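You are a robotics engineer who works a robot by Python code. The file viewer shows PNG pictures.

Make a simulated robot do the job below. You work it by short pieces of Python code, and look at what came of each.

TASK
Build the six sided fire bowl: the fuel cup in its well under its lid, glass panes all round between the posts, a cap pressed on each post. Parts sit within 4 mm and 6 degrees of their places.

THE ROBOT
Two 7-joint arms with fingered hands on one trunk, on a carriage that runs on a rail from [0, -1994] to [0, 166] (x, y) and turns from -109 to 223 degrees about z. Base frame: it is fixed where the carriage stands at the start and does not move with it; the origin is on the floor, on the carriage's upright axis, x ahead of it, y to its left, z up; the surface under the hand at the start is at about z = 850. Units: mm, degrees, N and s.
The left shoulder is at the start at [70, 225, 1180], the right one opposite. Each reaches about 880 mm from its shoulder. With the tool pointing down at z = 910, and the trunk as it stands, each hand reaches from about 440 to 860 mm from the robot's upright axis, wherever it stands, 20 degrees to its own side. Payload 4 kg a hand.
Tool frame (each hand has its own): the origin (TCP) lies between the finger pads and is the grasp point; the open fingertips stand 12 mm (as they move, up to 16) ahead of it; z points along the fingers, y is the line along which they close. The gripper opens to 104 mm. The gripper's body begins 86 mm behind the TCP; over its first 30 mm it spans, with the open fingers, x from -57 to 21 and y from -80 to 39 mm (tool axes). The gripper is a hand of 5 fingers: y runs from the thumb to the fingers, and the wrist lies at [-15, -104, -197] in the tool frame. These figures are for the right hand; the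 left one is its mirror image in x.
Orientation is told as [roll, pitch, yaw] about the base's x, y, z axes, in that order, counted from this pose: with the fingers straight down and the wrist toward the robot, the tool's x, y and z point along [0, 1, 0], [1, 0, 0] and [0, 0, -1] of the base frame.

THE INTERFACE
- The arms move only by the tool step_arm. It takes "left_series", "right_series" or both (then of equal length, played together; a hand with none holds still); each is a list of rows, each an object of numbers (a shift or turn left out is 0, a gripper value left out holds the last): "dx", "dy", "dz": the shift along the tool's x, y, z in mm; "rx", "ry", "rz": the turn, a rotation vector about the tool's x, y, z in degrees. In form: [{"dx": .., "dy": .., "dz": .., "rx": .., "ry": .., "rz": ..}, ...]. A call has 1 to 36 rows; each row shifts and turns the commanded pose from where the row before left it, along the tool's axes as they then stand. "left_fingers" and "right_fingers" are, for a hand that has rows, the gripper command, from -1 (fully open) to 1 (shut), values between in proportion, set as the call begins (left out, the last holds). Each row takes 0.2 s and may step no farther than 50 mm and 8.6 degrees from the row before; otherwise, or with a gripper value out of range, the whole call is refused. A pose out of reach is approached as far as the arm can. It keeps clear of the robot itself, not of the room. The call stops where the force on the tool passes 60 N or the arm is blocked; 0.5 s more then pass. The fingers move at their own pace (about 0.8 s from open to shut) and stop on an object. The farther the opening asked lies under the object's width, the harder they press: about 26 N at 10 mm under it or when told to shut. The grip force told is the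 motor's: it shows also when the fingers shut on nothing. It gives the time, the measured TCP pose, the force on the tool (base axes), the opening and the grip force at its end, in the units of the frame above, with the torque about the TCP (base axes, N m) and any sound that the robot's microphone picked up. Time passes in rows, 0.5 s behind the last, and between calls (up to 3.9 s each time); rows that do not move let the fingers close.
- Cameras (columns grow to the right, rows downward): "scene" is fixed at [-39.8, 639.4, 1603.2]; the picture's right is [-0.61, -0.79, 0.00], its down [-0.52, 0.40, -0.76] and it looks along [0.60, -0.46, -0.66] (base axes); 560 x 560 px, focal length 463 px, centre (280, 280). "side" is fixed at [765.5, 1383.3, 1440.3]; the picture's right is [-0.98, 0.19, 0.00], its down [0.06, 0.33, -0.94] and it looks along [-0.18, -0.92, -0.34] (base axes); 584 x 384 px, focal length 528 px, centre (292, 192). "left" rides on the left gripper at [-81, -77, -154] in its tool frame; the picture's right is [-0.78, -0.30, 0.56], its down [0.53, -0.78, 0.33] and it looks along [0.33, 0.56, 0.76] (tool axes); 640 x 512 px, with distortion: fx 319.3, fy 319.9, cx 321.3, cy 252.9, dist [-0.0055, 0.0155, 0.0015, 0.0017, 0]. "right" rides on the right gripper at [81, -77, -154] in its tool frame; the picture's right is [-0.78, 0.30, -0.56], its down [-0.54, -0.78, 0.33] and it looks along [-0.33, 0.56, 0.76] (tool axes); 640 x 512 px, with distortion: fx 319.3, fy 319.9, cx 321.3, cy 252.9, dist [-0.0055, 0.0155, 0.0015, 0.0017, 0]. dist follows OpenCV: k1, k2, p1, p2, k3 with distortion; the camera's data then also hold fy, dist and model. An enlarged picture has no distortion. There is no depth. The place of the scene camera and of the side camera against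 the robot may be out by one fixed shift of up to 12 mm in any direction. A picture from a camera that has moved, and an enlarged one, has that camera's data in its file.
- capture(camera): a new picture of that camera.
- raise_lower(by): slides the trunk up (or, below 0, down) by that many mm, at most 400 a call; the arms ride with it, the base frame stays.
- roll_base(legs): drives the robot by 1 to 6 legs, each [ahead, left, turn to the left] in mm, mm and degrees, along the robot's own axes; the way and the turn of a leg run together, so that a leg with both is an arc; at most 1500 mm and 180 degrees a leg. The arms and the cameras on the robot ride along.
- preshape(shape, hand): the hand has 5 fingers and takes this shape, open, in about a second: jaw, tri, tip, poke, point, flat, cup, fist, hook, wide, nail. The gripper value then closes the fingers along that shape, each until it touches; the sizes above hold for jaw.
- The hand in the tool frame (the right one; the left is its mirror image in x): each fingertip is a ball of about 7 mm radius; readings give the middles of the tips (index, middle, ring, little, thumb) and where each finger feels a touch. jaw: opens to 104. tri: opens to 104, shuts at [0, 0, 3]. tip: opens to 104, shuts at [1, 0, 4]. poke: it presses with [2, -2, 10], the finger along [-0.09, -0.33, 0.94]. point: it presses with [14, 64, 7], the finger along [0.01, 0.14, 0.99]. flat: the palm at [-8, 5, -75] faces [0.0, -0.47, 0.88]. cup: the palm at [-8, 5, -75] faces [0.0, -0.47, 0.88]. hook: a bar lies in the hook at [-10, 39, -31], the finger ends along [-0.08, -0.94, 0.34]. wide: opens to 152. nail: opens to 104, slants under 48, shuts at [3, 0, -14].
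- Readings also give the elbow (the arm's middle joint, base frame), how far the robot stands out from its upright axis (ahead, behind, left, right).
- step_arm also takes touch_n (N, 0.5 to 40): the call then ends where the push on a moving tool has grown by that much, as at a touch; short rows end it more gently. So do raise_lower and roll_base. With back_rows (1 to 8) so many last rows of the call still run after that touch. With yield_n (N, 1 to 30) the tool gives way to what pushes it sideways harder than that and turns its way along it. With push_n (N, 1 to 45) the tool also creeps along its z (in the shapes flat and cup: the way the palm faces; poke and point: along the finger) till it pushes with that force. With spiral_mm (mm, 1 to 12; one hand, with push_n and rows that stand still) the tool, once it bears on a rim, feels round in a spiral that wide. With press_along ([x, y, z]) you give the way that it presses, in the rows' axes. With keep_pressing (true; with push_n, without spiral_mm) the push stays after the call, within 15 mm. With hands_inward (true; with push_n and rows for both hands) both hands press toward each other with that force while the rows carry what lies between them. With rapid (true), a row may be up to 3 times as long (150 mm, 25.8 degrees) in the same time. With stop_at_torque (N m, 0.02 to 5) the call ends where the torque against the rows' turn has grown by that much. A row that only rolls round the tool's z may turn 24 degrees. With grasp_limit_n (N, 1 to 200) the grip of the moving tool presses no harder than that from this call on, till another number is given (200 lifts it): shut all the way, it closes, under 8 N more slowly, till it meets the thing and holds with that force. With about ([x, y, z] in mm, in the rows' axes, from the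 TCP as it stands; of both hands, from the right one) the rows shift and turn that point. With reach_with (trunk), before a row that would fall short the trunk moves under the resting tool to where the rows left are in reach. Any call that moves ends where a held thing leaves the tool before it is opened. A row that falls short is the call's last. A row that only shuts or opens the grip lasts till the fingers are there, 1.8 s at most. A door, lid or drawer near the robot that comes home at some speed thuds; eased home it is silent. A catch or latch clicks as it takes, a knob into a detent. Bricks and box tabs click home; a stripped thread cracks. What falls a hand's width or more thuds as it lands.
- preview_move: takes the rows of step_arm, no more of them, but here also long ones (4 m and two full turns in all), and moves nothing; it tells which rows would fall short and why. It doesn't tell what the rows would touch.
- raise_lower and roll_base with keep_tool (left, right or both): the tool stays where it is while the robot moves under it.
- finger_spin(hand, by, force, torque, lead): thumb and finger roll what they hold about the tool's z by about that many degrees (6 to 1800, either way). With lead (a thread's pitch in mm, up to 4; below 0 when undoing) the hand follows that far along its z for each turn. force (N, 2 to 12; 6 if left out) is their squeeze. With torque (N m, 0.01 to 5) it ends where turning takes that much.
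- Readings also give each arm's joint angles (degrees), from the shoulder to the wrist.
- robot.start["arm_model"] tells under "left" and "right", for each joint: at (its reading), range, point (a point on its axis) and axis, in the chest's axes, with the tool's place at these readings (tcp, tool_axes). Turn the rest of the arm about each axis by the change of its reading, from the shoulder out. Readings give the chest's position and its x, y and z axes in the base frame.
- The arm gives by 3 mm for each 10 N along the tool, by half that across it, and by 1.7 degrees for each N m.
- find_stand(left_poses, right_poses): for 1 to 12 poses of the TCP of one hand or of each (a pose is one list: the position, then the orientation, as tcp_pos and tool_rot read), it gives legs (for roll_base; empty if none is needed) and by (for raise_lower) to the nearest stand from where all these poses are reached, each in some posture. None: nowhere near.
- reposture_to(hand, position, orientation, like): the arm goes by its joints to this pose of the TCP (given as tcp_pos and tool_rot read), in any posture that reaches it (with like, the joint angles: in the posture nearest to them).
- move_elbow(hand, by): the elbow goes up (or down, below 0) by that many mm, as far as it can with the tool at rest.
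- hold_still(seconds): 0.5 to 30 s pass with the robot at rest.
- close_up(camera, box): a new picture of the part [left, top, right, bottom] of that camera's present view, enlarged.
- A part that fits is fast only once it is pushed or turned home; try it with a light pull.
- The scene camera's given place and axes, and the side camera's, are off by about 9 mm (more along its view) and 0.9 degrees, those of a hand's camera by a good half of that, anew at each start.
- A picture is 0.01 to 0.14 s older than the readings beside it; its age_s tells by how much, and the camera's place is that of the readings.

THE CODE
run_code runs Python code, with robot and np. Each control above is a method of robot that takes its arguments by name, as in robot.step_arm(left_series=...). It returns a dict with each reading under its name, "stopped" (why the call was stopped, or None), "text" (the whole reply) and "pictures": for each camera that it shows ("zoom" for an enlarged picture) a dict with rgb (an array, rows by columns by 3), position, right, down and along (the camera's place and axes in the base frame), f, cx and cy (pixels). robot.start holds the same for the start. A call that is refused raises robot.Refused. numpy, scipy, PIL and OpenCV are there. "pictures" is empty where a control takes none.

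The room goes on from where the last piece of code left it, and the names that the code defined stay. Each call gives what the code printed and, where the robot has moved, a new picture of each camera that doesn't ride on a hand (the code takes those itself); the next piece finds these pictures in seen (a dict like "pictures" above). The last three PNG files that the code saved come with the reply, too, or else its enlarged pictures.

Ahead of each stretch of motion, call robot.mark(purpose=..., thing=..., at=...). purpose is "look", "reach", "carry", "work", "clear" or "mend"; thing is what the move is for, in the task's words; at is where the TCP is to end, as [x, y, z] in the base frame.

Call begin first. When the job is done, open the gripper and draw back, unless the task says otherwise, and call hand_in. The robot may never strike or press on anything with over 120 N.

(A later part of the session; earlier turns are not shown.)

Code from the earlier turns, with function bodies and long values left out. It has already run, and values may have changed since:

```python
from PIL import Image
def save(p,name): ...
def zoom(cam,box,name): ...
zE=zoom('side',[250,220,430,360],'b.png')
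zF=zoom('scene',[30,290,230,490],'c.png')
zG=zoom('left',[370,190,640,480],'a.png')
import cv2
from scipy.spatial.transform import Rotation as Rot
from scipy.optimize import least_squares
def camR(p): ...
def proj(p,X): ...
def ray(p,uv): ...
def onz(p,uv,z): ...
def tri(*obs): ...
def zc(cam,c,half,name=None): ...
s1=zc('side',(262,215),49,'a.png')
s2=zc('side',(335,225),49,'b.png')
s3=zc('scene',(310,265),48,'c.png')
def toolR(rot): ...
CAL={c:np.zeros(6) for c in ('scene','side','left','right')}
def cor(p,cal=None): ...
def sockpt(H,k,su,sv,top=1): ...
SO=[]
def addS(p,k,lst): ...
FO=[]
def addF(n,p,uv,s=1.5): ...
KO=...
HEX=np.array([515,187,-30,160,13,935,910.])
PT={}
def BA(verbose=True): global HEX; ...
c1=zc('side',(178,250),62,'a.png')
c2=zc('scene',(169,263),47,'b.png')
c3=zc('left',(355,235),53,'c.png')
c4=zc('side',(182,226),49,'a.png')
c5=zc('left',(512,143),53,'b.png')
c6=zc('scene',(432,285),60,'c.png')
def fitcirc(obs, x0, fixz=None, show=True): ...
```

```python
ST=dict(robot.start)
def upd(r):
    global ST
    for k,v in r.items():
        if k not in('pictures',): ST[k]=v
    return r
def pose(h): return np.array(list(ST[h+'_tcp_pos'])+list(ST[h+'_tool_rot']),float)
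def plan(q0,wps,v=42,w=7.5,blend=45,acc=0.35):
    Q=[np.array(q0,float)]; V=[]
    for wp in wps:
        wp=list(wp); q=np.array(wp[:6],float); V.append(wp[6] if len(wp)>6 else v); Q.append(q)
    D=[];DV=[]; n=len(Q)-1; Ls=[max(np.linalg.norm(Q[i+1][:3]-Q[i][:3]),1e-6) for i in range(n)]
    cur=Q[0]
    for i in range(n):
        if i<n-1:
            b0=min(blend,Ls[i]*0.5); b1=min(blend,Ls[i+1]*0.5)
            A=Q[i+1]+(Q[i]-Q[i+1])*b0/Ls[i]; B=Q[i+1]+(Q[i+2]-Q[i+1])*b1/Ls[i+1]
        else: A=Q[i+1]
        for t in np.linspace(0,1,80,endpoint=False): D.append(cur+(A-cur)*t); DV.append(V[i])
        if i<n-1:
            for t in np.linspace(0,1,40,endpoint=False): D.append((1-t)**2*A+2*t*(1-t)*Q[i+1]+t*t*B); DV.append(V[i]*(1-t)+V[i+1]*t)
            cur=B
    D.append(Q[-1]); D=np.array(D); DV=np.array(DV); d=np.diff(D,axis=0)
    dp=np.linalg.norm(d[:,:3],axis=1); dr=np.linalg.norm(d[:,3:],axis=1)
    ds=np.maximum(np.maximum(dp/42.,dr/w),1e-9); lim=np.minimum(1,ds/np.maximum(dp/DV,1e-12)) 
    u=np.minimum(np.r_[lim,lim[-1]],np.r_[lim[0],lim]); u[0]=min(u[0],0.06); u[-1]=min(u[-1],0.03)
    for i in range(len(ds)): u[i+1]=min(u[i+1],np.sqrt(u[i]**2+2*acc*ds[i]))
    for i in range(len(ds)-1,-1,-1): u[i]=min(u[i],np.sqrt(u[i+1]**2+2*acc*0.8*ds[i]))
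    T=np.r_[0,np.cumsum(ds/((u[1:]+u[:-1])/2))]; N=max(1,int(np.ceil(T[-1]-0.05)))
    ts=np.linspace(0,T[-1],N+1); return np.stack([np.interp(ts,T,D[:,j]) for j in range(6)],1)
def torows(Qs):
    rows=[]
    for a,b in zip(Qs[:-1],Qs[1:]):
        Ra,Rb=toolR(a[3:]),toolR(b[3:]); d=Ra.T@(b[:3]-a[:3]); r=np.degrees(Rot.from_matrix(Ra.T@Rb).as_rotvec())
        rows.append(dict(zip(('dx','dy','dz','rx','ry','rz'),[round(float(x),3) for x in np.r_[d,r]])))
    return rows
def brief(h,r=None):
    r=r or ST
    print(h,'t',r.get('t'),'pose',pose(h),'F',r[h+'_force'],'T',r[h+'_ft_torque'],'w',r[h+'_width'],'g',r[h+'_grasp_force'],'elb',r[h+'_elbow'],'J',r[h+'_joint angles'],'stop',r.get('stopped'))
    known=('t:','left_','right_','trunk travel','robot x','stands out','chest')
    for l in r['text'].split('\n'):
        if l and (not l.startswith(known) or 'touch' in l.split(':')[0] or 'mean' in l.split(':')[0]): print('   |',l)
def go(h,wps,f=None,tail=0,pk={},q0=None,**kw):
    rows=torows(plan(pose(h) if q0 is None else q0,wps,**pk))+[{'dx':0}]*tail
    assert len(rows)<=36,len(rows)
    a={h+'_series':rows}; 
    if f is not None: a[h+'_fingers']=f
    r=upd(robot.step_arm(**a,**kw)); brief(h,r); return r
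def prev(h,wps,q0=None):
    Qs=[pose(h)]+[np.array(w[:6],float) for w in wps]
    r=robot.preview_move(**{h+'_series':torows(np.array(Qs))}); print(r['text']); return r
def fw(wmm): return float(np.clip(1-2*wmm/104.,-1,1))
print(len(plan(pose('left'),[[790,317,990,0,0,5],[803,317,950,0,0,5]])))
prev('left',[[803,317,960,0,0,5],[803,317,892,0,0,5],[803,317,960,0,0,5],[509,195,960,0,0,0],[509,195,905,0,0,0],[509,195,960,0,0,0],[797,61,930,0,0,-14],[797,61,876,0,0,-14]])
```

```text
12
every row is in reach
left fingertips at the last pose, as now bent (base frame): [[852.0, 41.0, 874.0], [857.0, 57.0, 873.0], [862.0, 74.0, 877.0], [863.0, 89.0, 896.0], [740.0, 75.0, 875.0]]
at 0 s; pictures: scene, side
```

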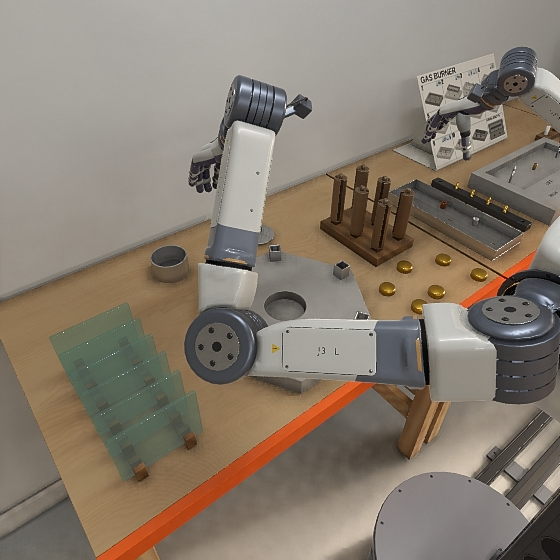

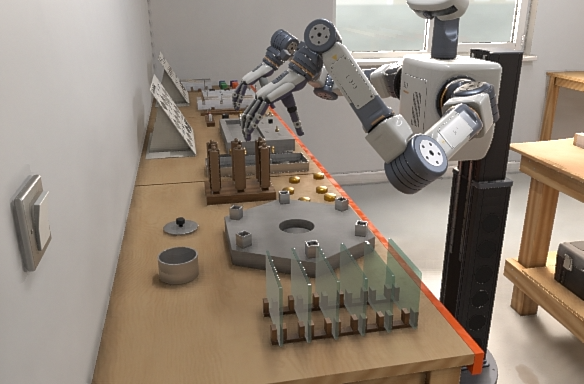

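```python
def overlay(p,curves,name,col=(255,0,0),scale=1):
    im=np.ascontiguousarray(p['rgb']).astype(np.uint8).copy()
    if scale!=1: im=cv2.resize(im,None,fx=scale,fy=scale,interpolation=cv2.INTER_CUBIC)
    c=cor(p)
    for P in curves:
        q=(proj(c,P)+0.5)*scale-0.5
        if len(q)==1: cv2.drawMarker(im,tuple(int(round(v)) for v in q[0]),col,cv2.MARKER_CROSS,9,1)
        else: cv2.polylines(im,[(q*16).round().astype(np.int32)],False,col,1,cv2.LINE_AA,4)
    Image.fromarray(im).save(name)
def circ(x,y,z,r,n=73):
    t=np.linspace(0,2*np.pi,n); return np.stack([x+r*np.cos(t),y+r*np.sin(t),0*t+z],1)
for p,uv in [(s3,(135,479)),(s1,(500,265)),(s2,(65,205))]:
    for z in (872,868,865,862,860):
        X=onz(cor(p),uv,z); print(z,round(np.linalg.norm(X[:2]-HEX[:2]),1),end='; ')
    print()
```

```text
872 38.0; 868 42.2; 865 45.4; 862 48.5; 860 50.6; 
872 30.9; 868 39.8; 865 46.6; 862 53.3; 860 57.7; 
872 31.3; 868 40.3; 865 47.0; 862 53.7; 860 58.2;
at 0 s; pictures: none, as the robot has not moved
```

```python
robot.mark(purpose='reach',thing='fuel cup',at=[803,315,893])
r=go('left',[[803,315,985,0,0,3],[803,315,893,0,0,3,22]])
def cap(h,name=None):
    p=robot.capture(camera=h)['pictures'][h]; p['cam']=h
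    if name: save(p,name)
    return p
La=cap('left','a.png'); print(ST['left_fingertips'], ST['chest position'])
```

```text
left t 3.1 pose [804.8 315.  893.2   0.1  -0.4   2.9] F [3.0, 0.3, 2.3] T [0.05, -0.11, -0.03] w 103.9 g 0.1 elb [378.3, 330.4, 1078.5] J [69.4, 20.5, -42.5, 34.4, 41.4, -57.0, 8.1] stop None
   | left_touch: [[-5.2, 51.7, -5.8], [10.8, 54.4, 4.0], -, -, -]
   | left joints allow a turn about the tool's z of: [20.0, -40.0]
[[-6.2, 60.2, 1.8], [11.1, 59.9, 4.1], [28.2, 60.1, -0.1], [42.4, 56.4, -18.9], [0.5, -59.4, 1.9]] [0.6, -0.8, 1181.3]
at 3 s; pictures: scene, side, a.png
```

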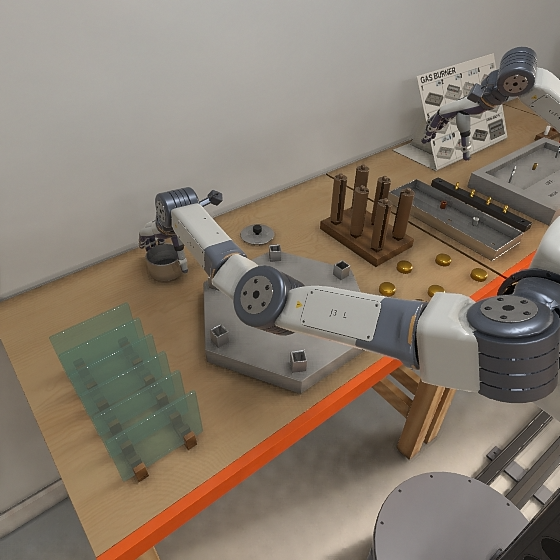

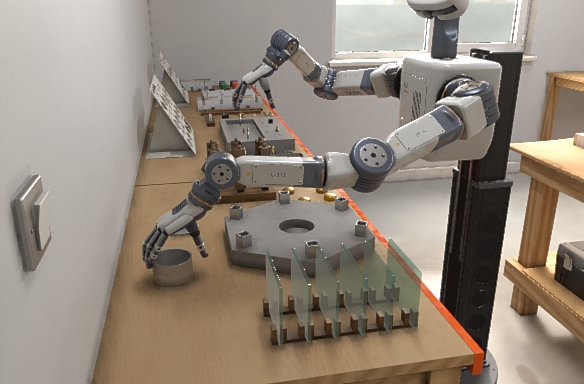

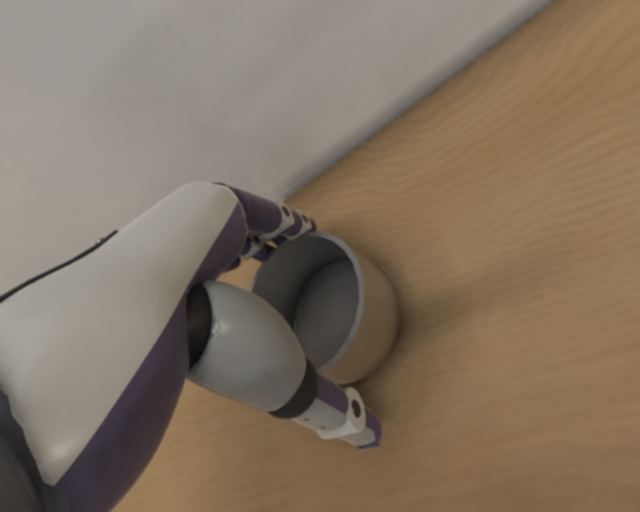

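```python
d1=zc('side',(175,255),49,'a.png'); d2=zc('scene',(163,258),47,'b.png'); d3=zc('left',(330,310),110,'c.png')
for p,n in((d1,'a.png'),(d2,'b.png'),(d3,'c.png')):
    T=pose('left')[:3]+np.array(ST['left_fingertips'])@toolR(pose('left')[3:]).T
    overlay(p,[circ(803.5,319.2,899,43.3),circ(803.5,319.2,851,43.3)]+[t[None] for t in T],n)
```

```text
at 3 s; pictures: a.png, b.png, c.png
```

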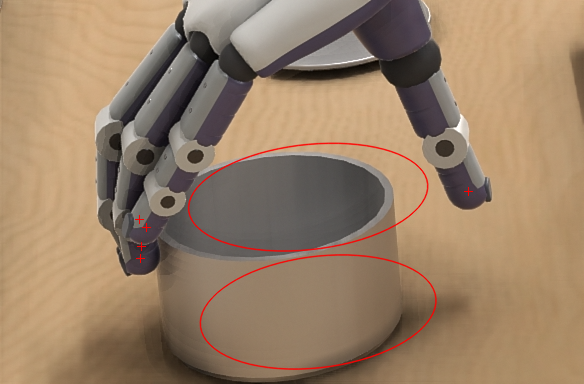

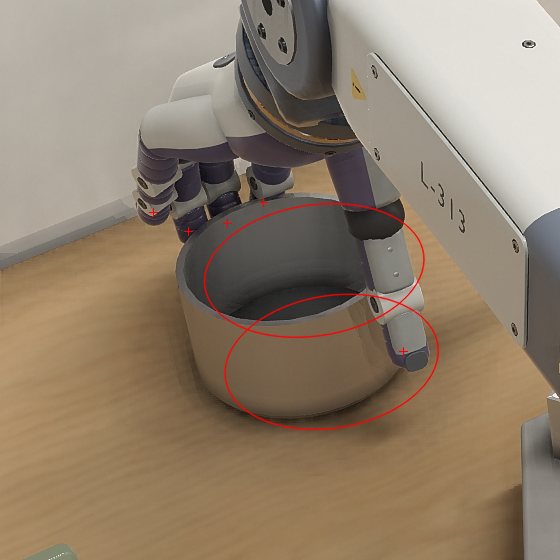

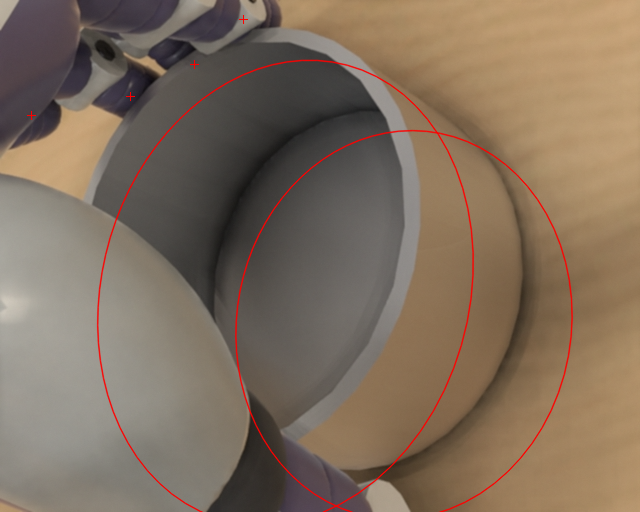

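```python
d1=zc('side',(175,262),49); d2=zc('scene',(163,258),47)
d1n=d1
cupn=fitcirc([(d3,[(290,27),(362,57),(420,210),(398,312),(330,410),(86,200)]),(d2,[(176,270),(255,324),(310,195),(200,305)])],[815,325,899,43.3])
cupn=fitcirc([(d2,[(176,270),(255,324),(310,195),(200,305)])],[815,325,899,43.3],fixz=899)
cupn=fitcirc([(d3,[(290,27),(362,57),(420,210),(398,312),(330,410),(86,200)])],[815,325,899,43.3],fixz=899)
prev('left',[[813,320,893,0,0,3],[813,320,960,0,0,3]])
```

```text
[816.25 324.45 898.9   43.03] res [-0.5  0.4  0.  -0.   0.3 -0.3  2.5 -0.7 -1.3 -1.9]
[817.42 325.61 899.    42.08] res [ 0.9  1.1 -0.3 -1.7  0. ]
[816.15 324.33 899.    42.97] res [-0.3  0.5 -0.2 -0.2  0.2  0.   0. ]
every row is in reach
left fingertips at the last pose, as now bent (base frame): [[872.0, 317.0, 958.0], [871.0, 334.0, 956.0], [870.0, 351.0, 960.0], [866.0, 366.0, 979.0], [753.0, 317.0, 959.0]]
at 3 s; pictures: scene, side, 040_zoom.png, 041_zoom.png
```

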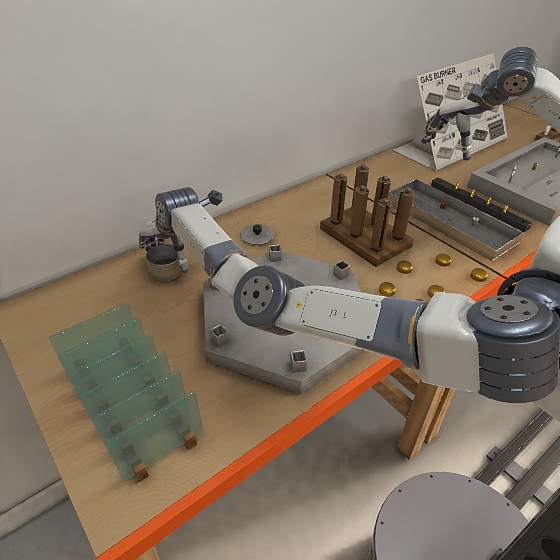

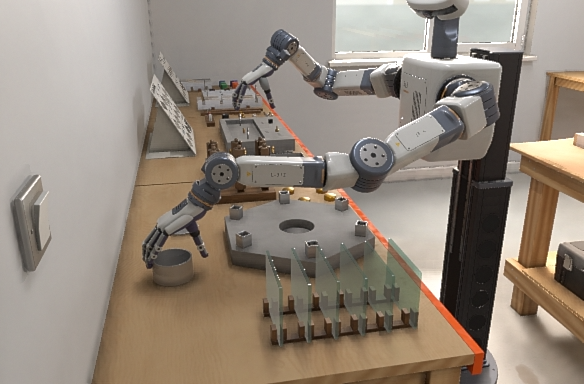

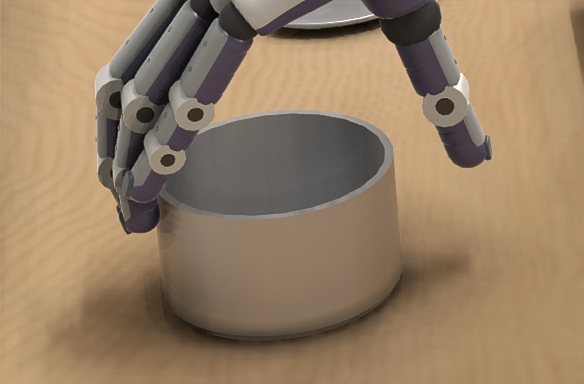

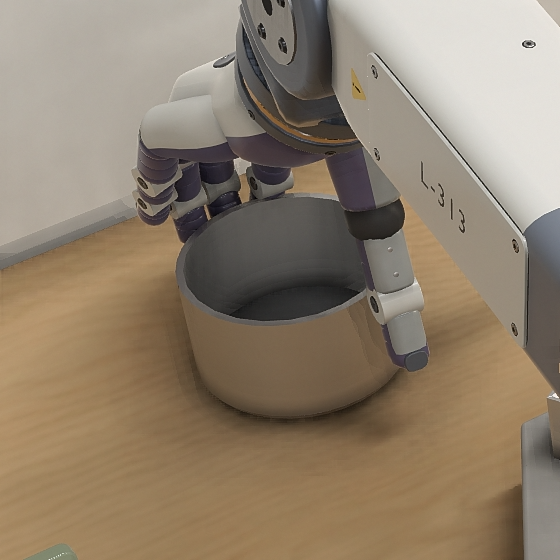

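```python
robot.mark(purpose='reach',thing='fuel cup',at=[813,319.5,893])
r=go('left',[[813,319.5,893,0,0,3,6]],f=fw(76),tail=2,q0=[803,315,893,0,0,3],grasp_limit_n=16)
print(ST['left_fingertips'])
Lb=cap('left','a.png'); d3=zc('left',(340,320),110,'b.png')
```

```text
left t 4.7 pose [812.9 318.3 894.9  -0.1  -0.4   2.9] F [0.8, 0.1, 0.5] T [-0.03, -0.15, 0.0] w 82.0 g 16.0 elb [386.0, 319.1, 1094.9] J [72.2, 18.0, -42.0, 26.8, 42.3, -54.6, 4.4] stop None
   | left_mean force: [0.6, -0.17, 0.54]
   | left_touch: [[-5.0, 43.8, -5.6], [11.5, 46.0, 4.3], -, -, [0.9, -39.2, 3.2]]
   | right_mean force: [0.12, -0.19, -0.29]
   | left joints allow a turn about the tool's z of: [10.0, -40.0]
[[-5.5, 52.1, 4.9], [10.6, 51.9, 4.4], [27.2, 49.8, 1.7], [42.8, 50.4, -14.8], [0.0, -44.4, 2.6]]
at 5 s; pictures: scene, side, a.png, b.png
```

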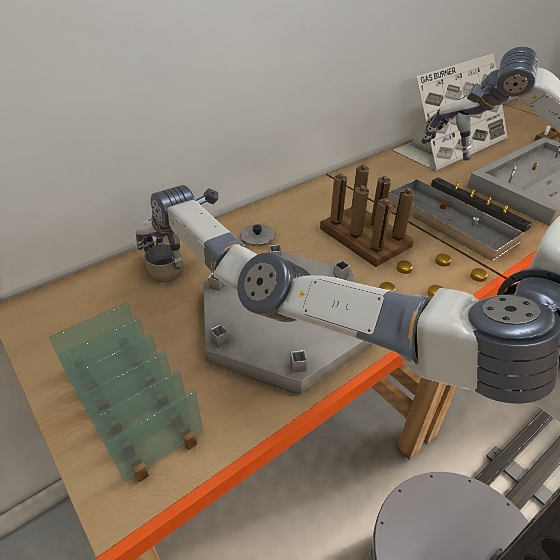

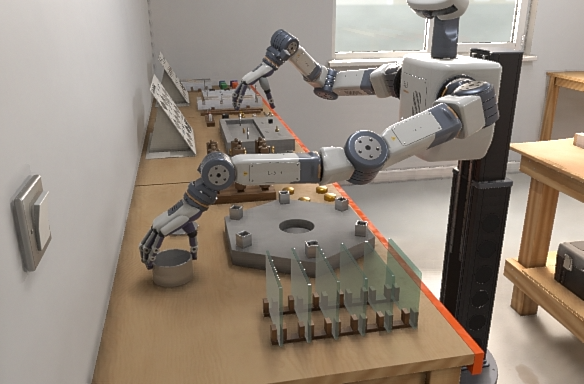

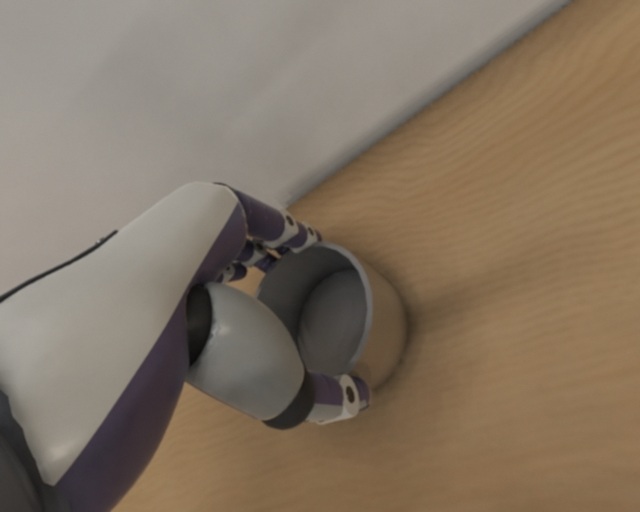

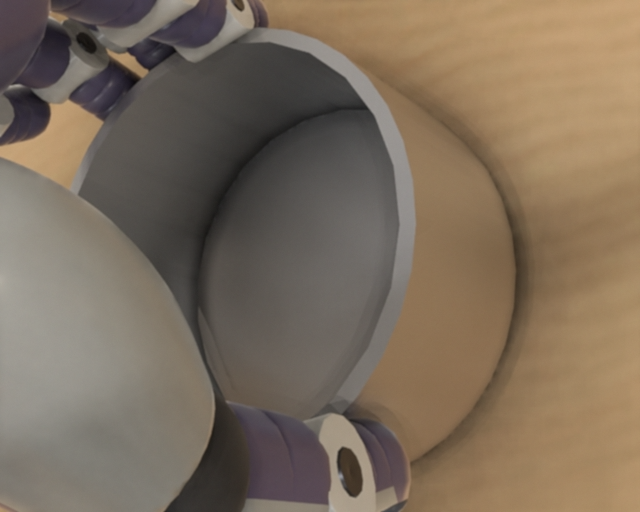

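```python
robot.mark(purpose='carry',thing='fuel cup',at=[506,191,912])
r=go('left',[[805,316,1000,0,0,3,25],[506,191,1000,0,0,0,40],[506,191,950,0,0,0,18]],tail=1,q0=[813,319.5,893,0,0,3],pk=dict(blend=35))
Lc=cap('left','a.png'); d3=zc('left',(345,330),125,'b.png'); d1=zc('side',(296,215),49,'c.png'); d2=zc('scene',(285,285),47)
```

```text
left t 8.1 pose [505.7 192.3 980.5   0.2  -0.2   0.3] F [-0.1, 0.2, -0.3] T [-0.01, -0.02, 0.0] w 77.6 g 0.0 elb [265.8, 449.2, 1020.5] J [47.7, 44.3, -40.2, 127.0, 40.7, -100.7, 53.5] stop stopped in row 16 (left hand): the held thing left the tool; the commanded pose is now the measured one
   | left joints allow a turn about the tool's z of: [230.0, -100.0]
   | stopped in row 16 (left hand): the held thing left the tool; the commanded pose is now the measured one
at 8 s; pictures: scene, side, a.png, b.png, c.png
```

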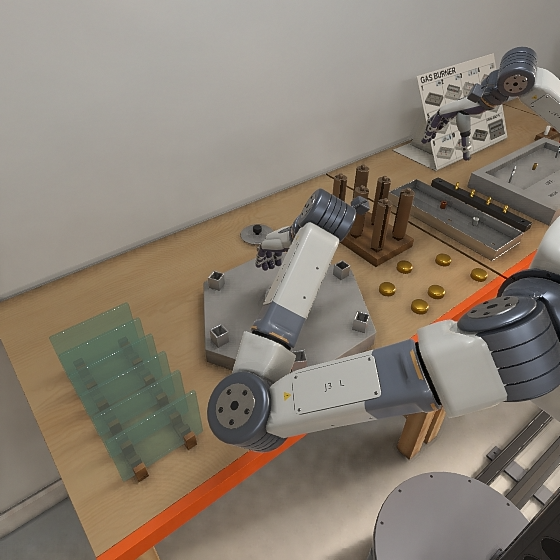

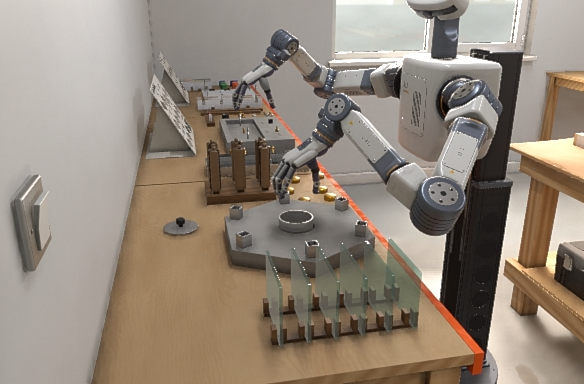

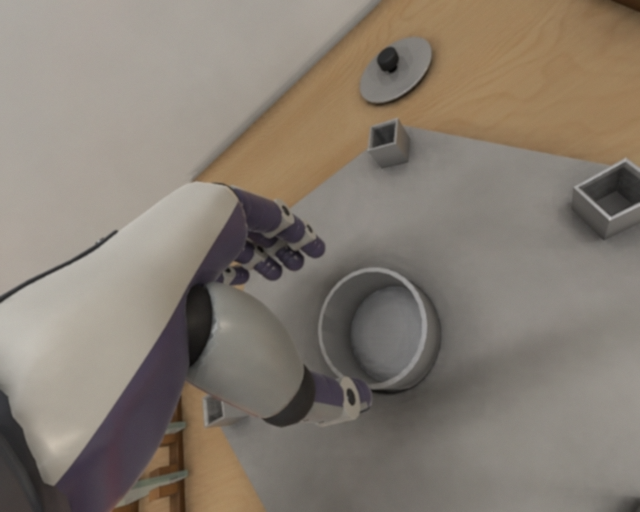

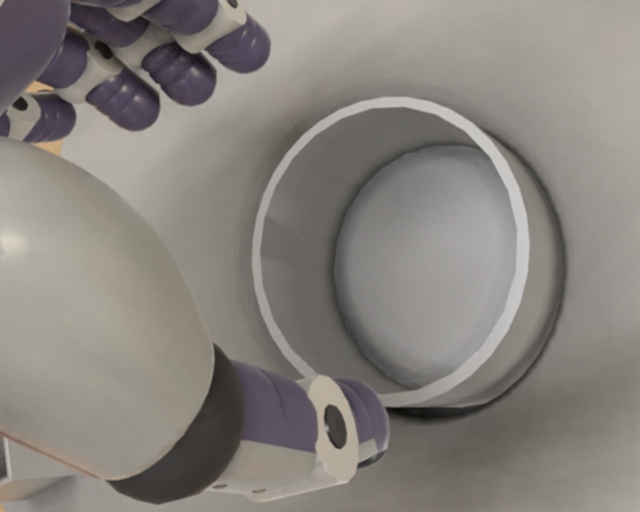

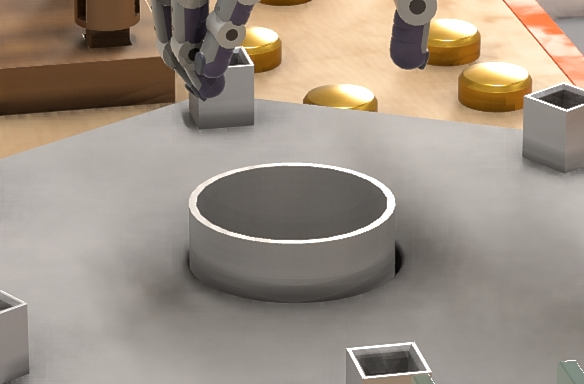

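```python
cupw=fitcirc([(d3,[(390,97),(529,240),(252,255),(455,388),(310,130),(490,143),(280,350),(505,337)]),(d1,[(189,203),(395,203),(292,162),(292,243)])],[510,197,913,43.3])
print(HEX)
m1=zc('left',(390,143),53,'a.png'); m2=zc('left',(587,198),53,'b.png'); m3=zc('left',(395,70),53,'c.png')
for m,k in((m1,0),(m2,5)):
    print(k,proj(cor(m),[sockpt(HEX,k,a,b,1) for a,b in((1,1),(1,-1),(-1,-1),(-1,1))]+[sockpt(HEX,k,a,b,0) for a,b in((1,1),(1,-1),(-1,-1),(-1,1))]).round(0).tolist())
print(proj(cor(m3),[797.3,62.8,879.3]))
```

```text
[510.24 194.01 914.07  43.41] res [ 1.  -0.1 -0.2  0.2 -0.1 -1.2 -0.5  0.4  0.2  0.1  0.4  0.3]
[509.51 196.76 -30.04 165.29  13.06 919.43 890.27]
0 [[187.0, 162.0], [351.0, 109.0], [338.0, 262.0], [170.0, 308.0], [268.0, 273.0], [423.0, 230.0], [413.0, 375.0], [254.0, 412.0]]
5 [[522.0, 23.0], [772.0, 219.0], [433.0, 395.0], [222.0, 195.0], [480.0, 179.0], [696.0, 363.0], [400.0, 512.0], [214.0, 326.0]]
[[248.08 165.27]]
at 8 s; pictures: a.png, b.png, c.png
```

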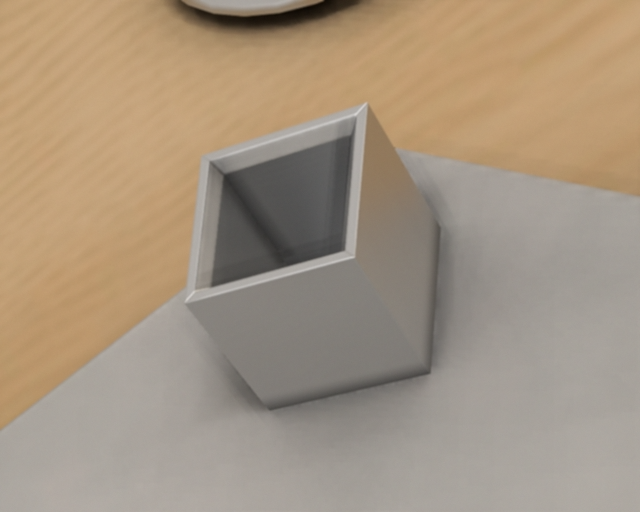

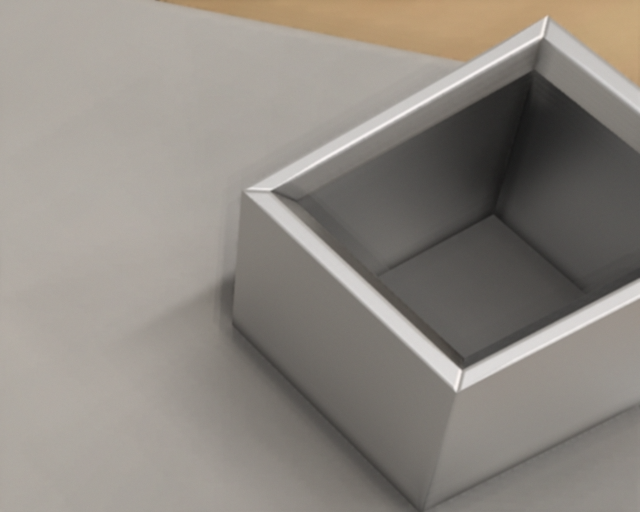

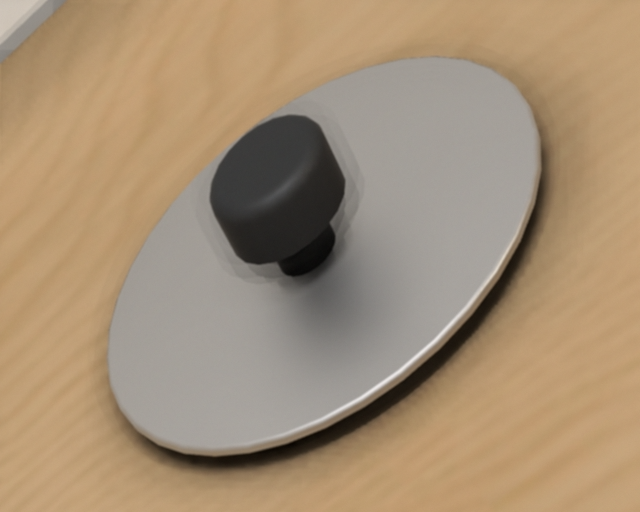

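```python
addS(m1,0,[((203,156),1,1,1),((367,102),1,-1,1),((355,257),-1,-1,1),((186,303),-1,1,1),((441,227),1,-1,0),((430,373),-1,-1,0),((270,409),-1,1,0)])
addS(m2,5,[((548,15),1,1,1),((457,392),-1,-1,1),((244,190),-1,1,1),((423,511),-1,-1,0),((233,325),-1,1,0)])
FO[:]=[f for f in FO if f[0] not in('cup','knob')]; PT.pop('cup',0); PT.pop('knob',0)
addF('knob',c4,(282,148),2); addF('knob',c5,(296,199),3); addF('knob',m3,(267,162),3)
STN={}
def skey(p): return (p['cam'],)+tuple(np.round(p['position'],1))
def cor(p,cal=None,stn=None):
    c=np.array((cal or CAL)[p['cam']]); s=(STN if stn is None else stn).get(skey(p))
    R=camR(p); pos=np.asarray(p['position'],float)
    if s is not None:   # reading noise about the TCP
        Rn=Rot.from_rotvec(np.radians(s[3:])).as_matrix(); tcp=pos+R@np.array([0,45.,186.])
        pos=tcp+Rn@(pos-tcp)+s[:3]; R=Rn@R
    q=dict(p); q['position']=pos+R@c[:3]; q['right'],q['down'],q['along']=(R@Rot.from_rotvec(np.radians(c[3:])).as_matrix()).T; return q
def BA(verbose=True):
    global HEX
    cams=list(CAL); names=sorted({f[0] for f in FO})
    keys=sorted({skey(p) for p in [s[0] for s in SO]+[f[1] for f in FO] if p['cam'] in('left','right')})
    for n in names:
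        if n not in PT: PT[n]=tri(*[(cor(p),uv) for m,p,uv,s in FO if m==n])[0]
    o=31+3*len(names)
    def unpack(x):
        cal={c:x[6*i:6*i+6] for i,c in enumerate(cams)}; H=x[24:31]; pts={n:x[31+3*i:34+3*i] for i,n in enumerate(names)}
        return cal,H,pts,{k:x[o+6*i:o+6*i+6] for i,k in enumerate(keys)}
    G={}
    for e in SO: G.setdefault(id(e[0]),(e[0],[]))[1].append(e)
    def res(x,parts=False):
        cal,H,pts,stn=unpack(x); cc={}
        def C(p):
            if id(p) not in cc: cc[id(p)]=cor(p,cal,stn)
            return cc[id(p)]
        a=[((proj(C(p),[sockpt(H,*e[1:5]) for e in es])-np.array([e[5] for e in es]))/(1.2 if p['cam'] in('scene','side') else 1.8)).ravel() for p,es in G.values()]
        b=[(proj(C(p),pts[n])[0]-uv)/s for n,p,uv,s in FO]
        c=[(proj(C(p),X)[0]-uv)/s for p,X,uv,s in KO]
        pr=[cal[k]/(np.array([12,12,14,.7,.7,.7]) if k in('scene','side') else np.array([3,3,5,.4,.4,.4])) for k in cams]
        sn=[stn[k]/np.array([.45,.45,.45,.13,.13,.13]) for k in keys]
        if parts: return [np.concatenate(v) for v in (a,b,c,sn)]
        return np.concatenate(a+b+c+pr+sn)
    x0=np.concatenate([CAL[c] for c in cams]+[HEX]+[PT[n] for n in names]+[STN.get(k,np.zeros(6)) for k in keys])
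    r=least_squares(res,x0,loss='soft_l1',f_scale=2,x_scale='jac',max_nfev=15); cal,H,pts,stn=unpack(r.x); CAL.update({k:v.copy() for k,v in cal.items()}); HEX=H.copy(); PT.update(pts); STN.update(stn)
    sd=np.sqrt(np.diag(np.linalg.inv(r.jac.T@r.jac)))
    if verbose:
        for i,c in enumerate(cams): print(c,CAL[c],'+-',sd[6*i:6*i+6])
        print('HEX',HEX,'+-',sd[24:31])
        for n in names: print(n,PT[n],end='; ')
        print('\nrms',[round(float(np.sqrt(np.mean(np.square(v)))),2) for v in res(r.x,True)])
# fingertip anchors from the pose at the cup and now
Tn=pose('left')[:3]+np.array(ST['left_fingertips'])@toolR(pose('left')[3:]).T
print(proj(cor(d1),Tn).round(0).tolist())
KO.append((d1,Tn[4],(408,52),3))
KO.append((d1n,np.array([804.8,315,893.2])+toolR([0.1,-0.4,2.9])@np.array([0.5,-59.4,1.9]),(466,147),3))
BA()
cupw=fitcirc([(d3,[(390,97),(529,240),(252,255),(455,388),(310,130),(490,143),(280,350),(505,337)]),(d1,[(189,203),(395,203),(292,162),(292,243)])],[510,197,913,43.3])
lid=fitcirc([(c5,[(380,90),(547,215),(94,310),(255,433),(190,152),(440,378)]),(c4,[(180,206),(389,187),(335,155),(260,239)]),(m3,[(440,56),(541,160),(108,355),(210,452),(180,204),(430,342)])],[798,62,856,42])
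```

```text
[[193.0, 65.0], [199.0, 78.0], [208.0, 81.0], [214.0, 63.0], [407.0, 52.0]]
scene [-3.7  17.52  0.91 -0.25  0.28 -0.4 ] +- [3.87 2.9  2.34 0.16 0.22 0.1 ]
side [ 2.03 10.09 -5.92 -0.63  0.58  0.37] +- [3.01 1.29 3.22 0.05 0.13 0.06]
left [ 0.01  0.21  7.7  -0.61 -0.26 -0.4 ] +- [1.32 1.04 0.85 0.16 0.16 0.15]
right [ 4.22  2.17  0.55 -0.01  0.4  -0.25] +- [2.4  1.78 2.41 0.33 0.4  0.32]
HEX [509.35 196.32 -29.91 165.58  13.13 918.82 889.42] +- [0.6  1.04 0.14 0.39 0.05 0.76 0.81]
P1 [ 690.86 -123.83 1019.98]; P2 [ 690.65 -203.56 1020.21]; P3 [ 615.36 -123.68 1020.4 ]; P4 [ 615.49 -203.74 1020.28]; P5 [ 540.37 -124.34 1019.97]; P6 [ 540.49 -204.3  1020.15]; knob [798.15  62.39 878.4 ]; 
rms [0.71, 0.27, 0.56, 0.51]
[510.07 195.11 913.95  43.47] res [ 0.8 -0.1 -0.1  0.6 -0.1 -1.6 -0.5  0.7  0.9 -0.8  0.5  0. ]
[798.2   62.69 855.63  45.92] res [ 0.4  1.2 -0.5 -0.6 -0.1 -0.5  0.7  0.5  1.3  1.4  0.5  0.5  1.1  3.3 -4.2 -5.2]
at 8 s; pictures: none, as the robot has not moved
```

```python
robot.mark(purpose='reach',thing='lid',at=[796.6,60.4,873])
r=go('left',[[796.6,60.4,965,0,0,-14,40],[796.6,60.4,873,0,0,-14,15]],f=fw(62),pk=dict(blend=30,acc=0.25),grasp_limit_n=200)
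print(ST['left_fingertips'])
Ld=cap('left'); d3=zc('left',(345,300),90,'b.png'); d1=zc('side',(182,220),49,'c.png')
for p,n in((d3,'b.png'),(d1,'c.png')):
    overlay(p,[circ(798.2,62.6,855.6,46),circ(798.2,62.6,878.4,11)],n)
```

```text
left t 11.8 pose [796.4  59.5 871.1  -0.3   0.  -13.9] F [-0.7, 0.5, -0.2] T [-0.02, 0.0, -0.01] w 62.5 g 0.1 elb [392.2, 201.7, 1082.0] J [70.8, -1.4, -47.6, 27.3, 38.6, -53.4, 9.0] stop None
   | left joints allow a turn about the tool's z of: [10.0, -30.0]
[[-6.3, 38.4, 4.1], [11.8, 38.2, 4.7], [27.2, 39.1, 0.2], [40.7, 33.6, -9.4], [-0.3, -38.7, 3.0]]
at 12 s; pictures: scene, side, b.png, c.png
```

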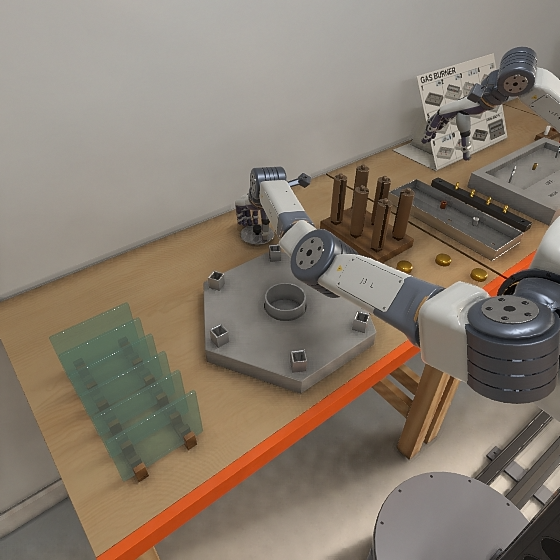

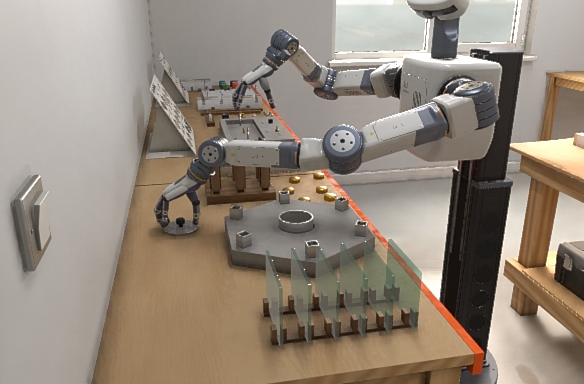

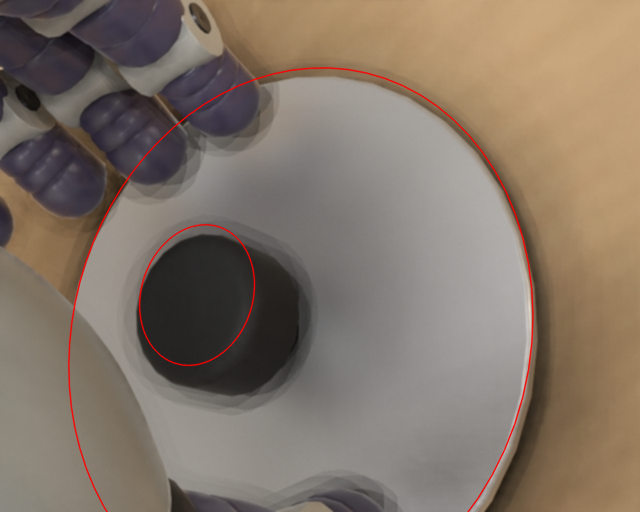

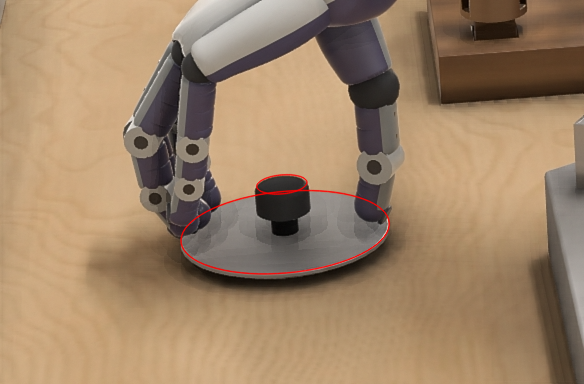

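```python
robot.mark(purpose='reach',thing='lid',at=[796.6,60.2,873])
r=go('left',[[796.6,60.2,872.6,0,0,-14,2]],f=fw(12),tail=3,grasp_limit_n=20)
print(ST['left_fingertips'])
d3=zc('left',(345,300),90,'b.png'); d1=zc('side',(182,220),49,'c.png')
for p,n in((d3,'b.png'),(d1,'c.png')):
    overlay(p,[circ(798.2,62.6,855.6,46)],n)
```

```text
left t 13.1 pose [796.5  59.6 873.8   0.2   0.3 -14.3] F [-0.2, 0.3, 0.4] T [-0.01, -0.03, 0.01] w 17.3 g 8.5 elb [394.0, 202.7, 1084.9] J [70.9, -1.2, -47.7, 27.8, 38.6, -54.1, 8.8] stop None
   | left_mean force: [-0.13, 0.1, 0.24]
   | left_touch: [[-3.2, 8.8, 4.2], [9.7, 10.4, 3.8], -, -, [1.2, -11.6, 2.0]]
   | right_mean force: [-0.02, -0.17, 0.06]
   | left joints allow a turn about the tool's z of: [10.0, -30.0]
[[-5.8, 13.1, 3.8], [11.7, 17.1, 4.2], [27.0, 9.6, 0.5], [42.5, 11.9, -11.9], [-1.4, -16.0, 2.5]]
at 13 s; pictures: scene, side, b.png, c.png
```

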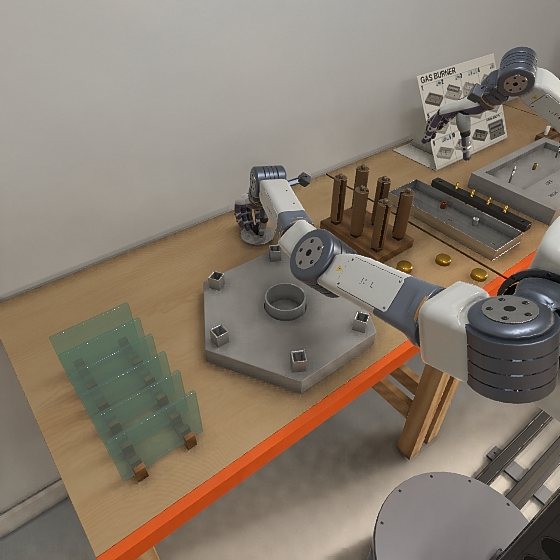

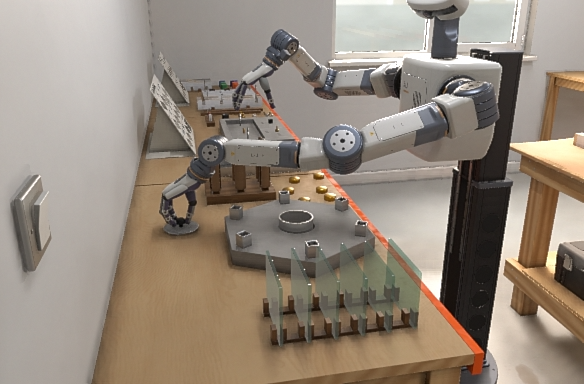

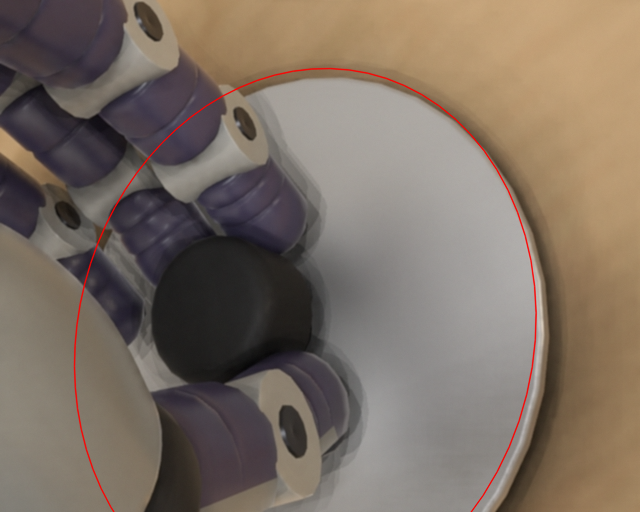

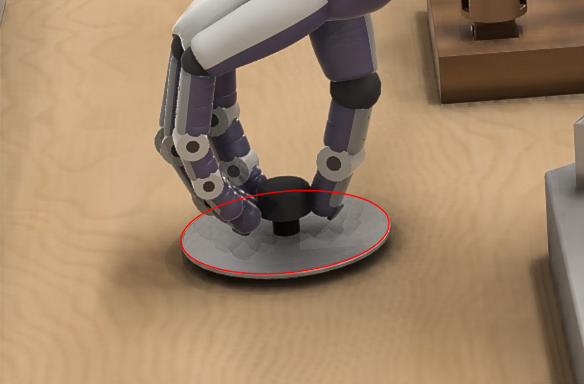

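```python
g1=zc('side',(305,285),55,'a.png'); g2=zc('side',(380,275),55,'b.png'); g3=zc('scene',(125,385),90,'c.png')
```

```text
at 13 s; pictures: a.png, b.png, c.png
```

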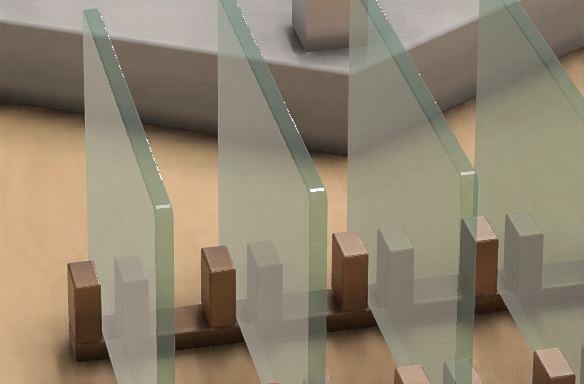

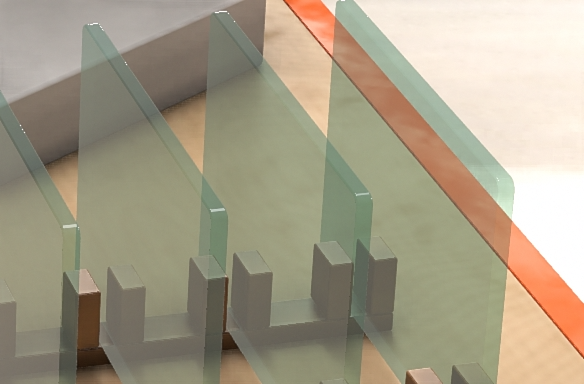

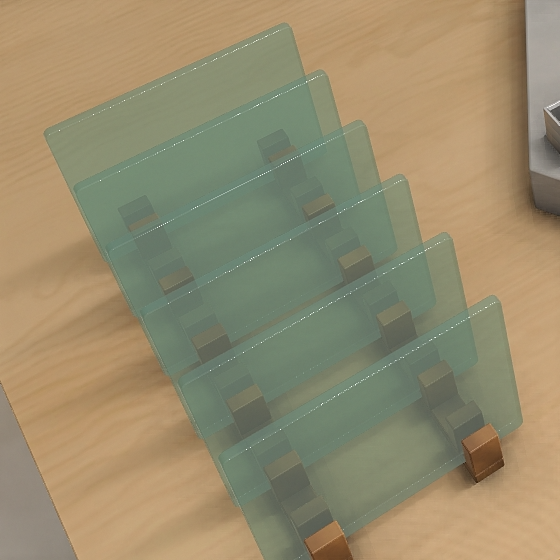

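```python
A=[((g1,(91,10)),(289,23)),((zE,(165,76)),(325,69)),((zE,(231,69)),(363,120)),((g2,(91,23)),(405,174)),((g2,(220,11)),(450,232)),((g2,(343,0)),(497,295))]
B=[((g1,(164,206)),(44,131)),((g1,(318,190)),(75,186)),((g1,(468,173)),(107,249)),((g2,(218,210)),(142,315)),((g2,(364,195)),(179,384)),((g2,(506,179)),(219,457))]
for (a,ua),(b,ub) in zip(A,B):
    X,e=tri((cor(a[0]),a[1]),(cor(g3),ua)); Y,e2=tri((cor(b[0]),b[1]),(cor(g3),ub)); print(X,e,Y,e2,np.linalg.norm(X-Y).round(1))
print('bottom',tri((cor(zE),(499,295)),(cor(zF),(262,537))), onz(cor(zF),(485,402),856))
print('peg top',tri((cor(g2),(377,246)),(cor(g3),(482,439))), 'rail', onz(cor(g1),(77,360),849.5),onz(cor(g1),(77,343),857))
```

```text
[629.42 484.53 973.47] [0.6, 0.6] [628.96 630.59 975.71] [0.0, 0.0] 146.1
[577.37 484.83 975.18] [1.2, 1.2] [578.86 629.92 975.18] [0.1, 0.1] 145.1
[528.35 484.45 974.78] [0.2, 0.2] [528.25 629.99 974.53] [1.0, 1.0] 145.5
[478.49 483.87 974.02] [0.4, 0.4] [477.76 629.81 974.16] [1.4, 1.4] 145.9
[427.93 483.66 974.08] [0.6, 0.6] [427.63 629.99 974.41] [1.0, 1.0] 146.3
[378.56 483.73 973.67] [0.4, 0.4] [378.07 630.   975.23] [0.3, 0.3] 146.3
bottom (array([375.78, 629.4 , 858.87]), [1.8, 1.8]) [371.8  485.93 856.  ]
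peg top (array([368.28, 510.77, 880.02]), [0.8, 0.8]) rail [642.45 521.06 849.5 ] [642.36 521.44 857.  ]
at 13 s; pictures: none, as the robot has not moved
```

```python
robot.mark(purpose='carry',thing='lid',at=[509.1,192.8,934])
rows=[{'dx':0}]*2+torows(plan(pose('left'),[[790,62,985,0,0,-14,22],[509.1,192.8,985,0,0,-10,34],[509.1,192.8,946,0,0,-10,12]],blend=30,acc=0.25))
r=upd(robot.step_arm(left_series=rows,left_fingers=1,grasp_limit_n=18)); brief('left',r); print(len(rows),ST['left_fingertips'])
d3=zc('left',(355,320),110,'b.png'); d1=zc('side',(296,210),49,'c.png'); d2=zc('scene',(285,290),47,'a.png')
```

```text
left t 17.6 pose [508.6 192.2 945.8   0.    0.   -9.8] F [-0.7, 1.3, -0.6] T [0.01, 0.02, -0.03] w 15.3 g 17.9 elb [243.6, 472.3, 1014.2] J [42.6, 47.9, -40.4, 125.2, 42.9, -88.6, 43.8] stop None
   | left_touch: [[-3.6, 8.2, 4.5], [9.5, 11.9, 3.4], -, -, [0.9, -9.8, 3.2]]
   | left joints allow a turn about the tool's z of: [220.0, -110.0]
20 [[-6.5, 12.2, 3.1], [11.7, 17.1, 4.2], [27.0, 9.6, 0.5], [42.5, 11.9, -11.9], [-0.8, -14.8, 2.3]]
at 18 s; pictures: scene, side, b.png, c.png, a.png
```

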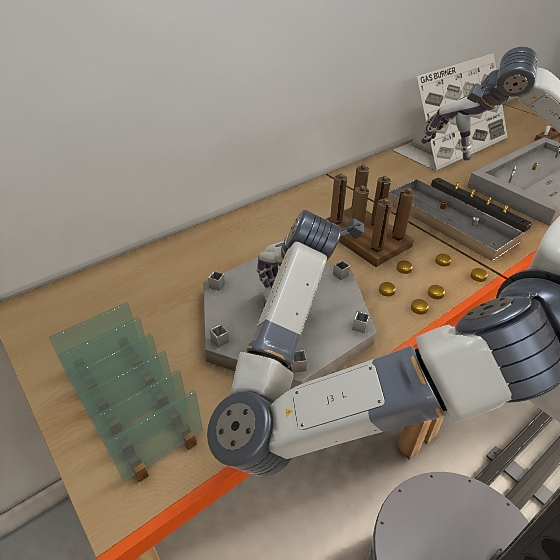

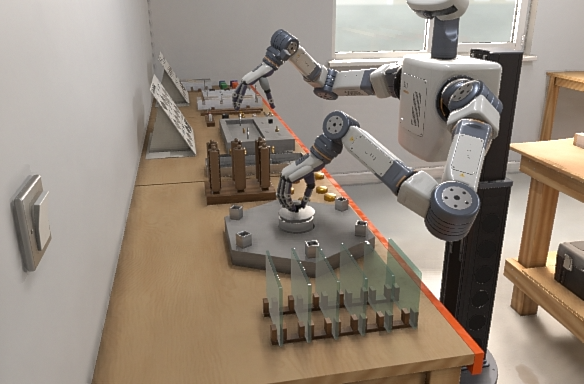

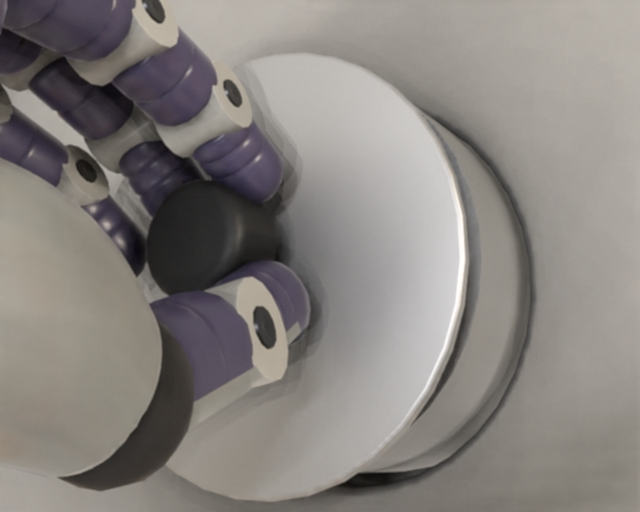

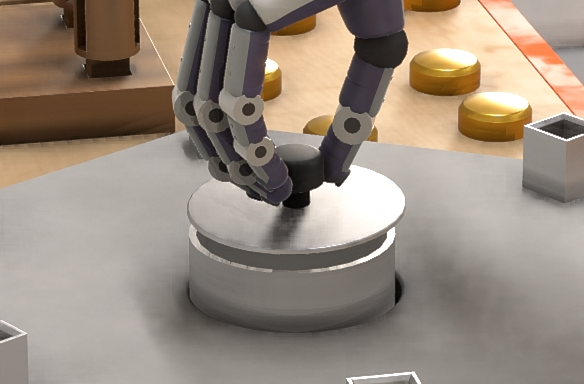

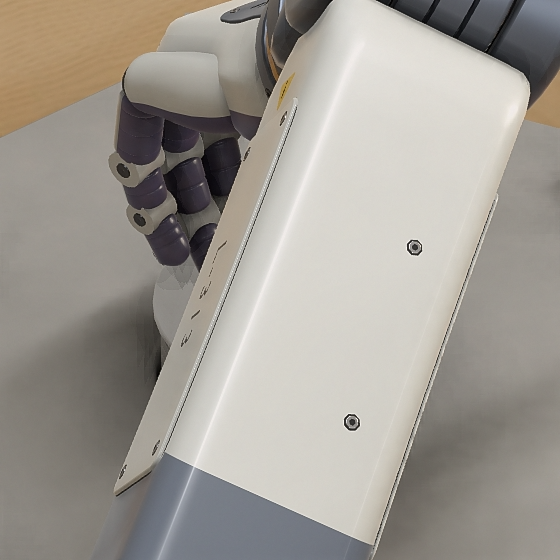

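```python
ld=fitcirc([(d3,[(300,52),(400,93),(460,250),(420,400),(270,497),(180,475)]),(d1,[(188,205),(406,202),(297,247),(370,170),(230,240)])],[509,195,928,46])
print('cup rim from side', fitcirc([(d1,[(189,235),(395,235),(292,273),(235,266),(350,266)])],[510,195,914,43.4],fixz=914))
overlay(d3,[circ(*cupw[:3],43.4),circ(*ld),circ(HEX[0],HEX[1],889.4,45.8)],'a.png')
overlay(d1,[circ(*cupw[:3],43.4),circ(*ld),circ(HEX[0],HEX[1],889.4,45.8)],'b.png')
```

```text
[508.57 196.55 927.16  45.87] res [-1.3  1.8 -2.2  0.7  0.6 -1.2 -0.   0.1  0.5  3.6  2.3]
[510.44 195.17 914.    43.57] res [ 0.  -0.   0.1 -0.2  0.   0. ]
cup rim from side [510.44 195.17 914.    43.57]
at 18 s; pictures: a.png, b.png
```

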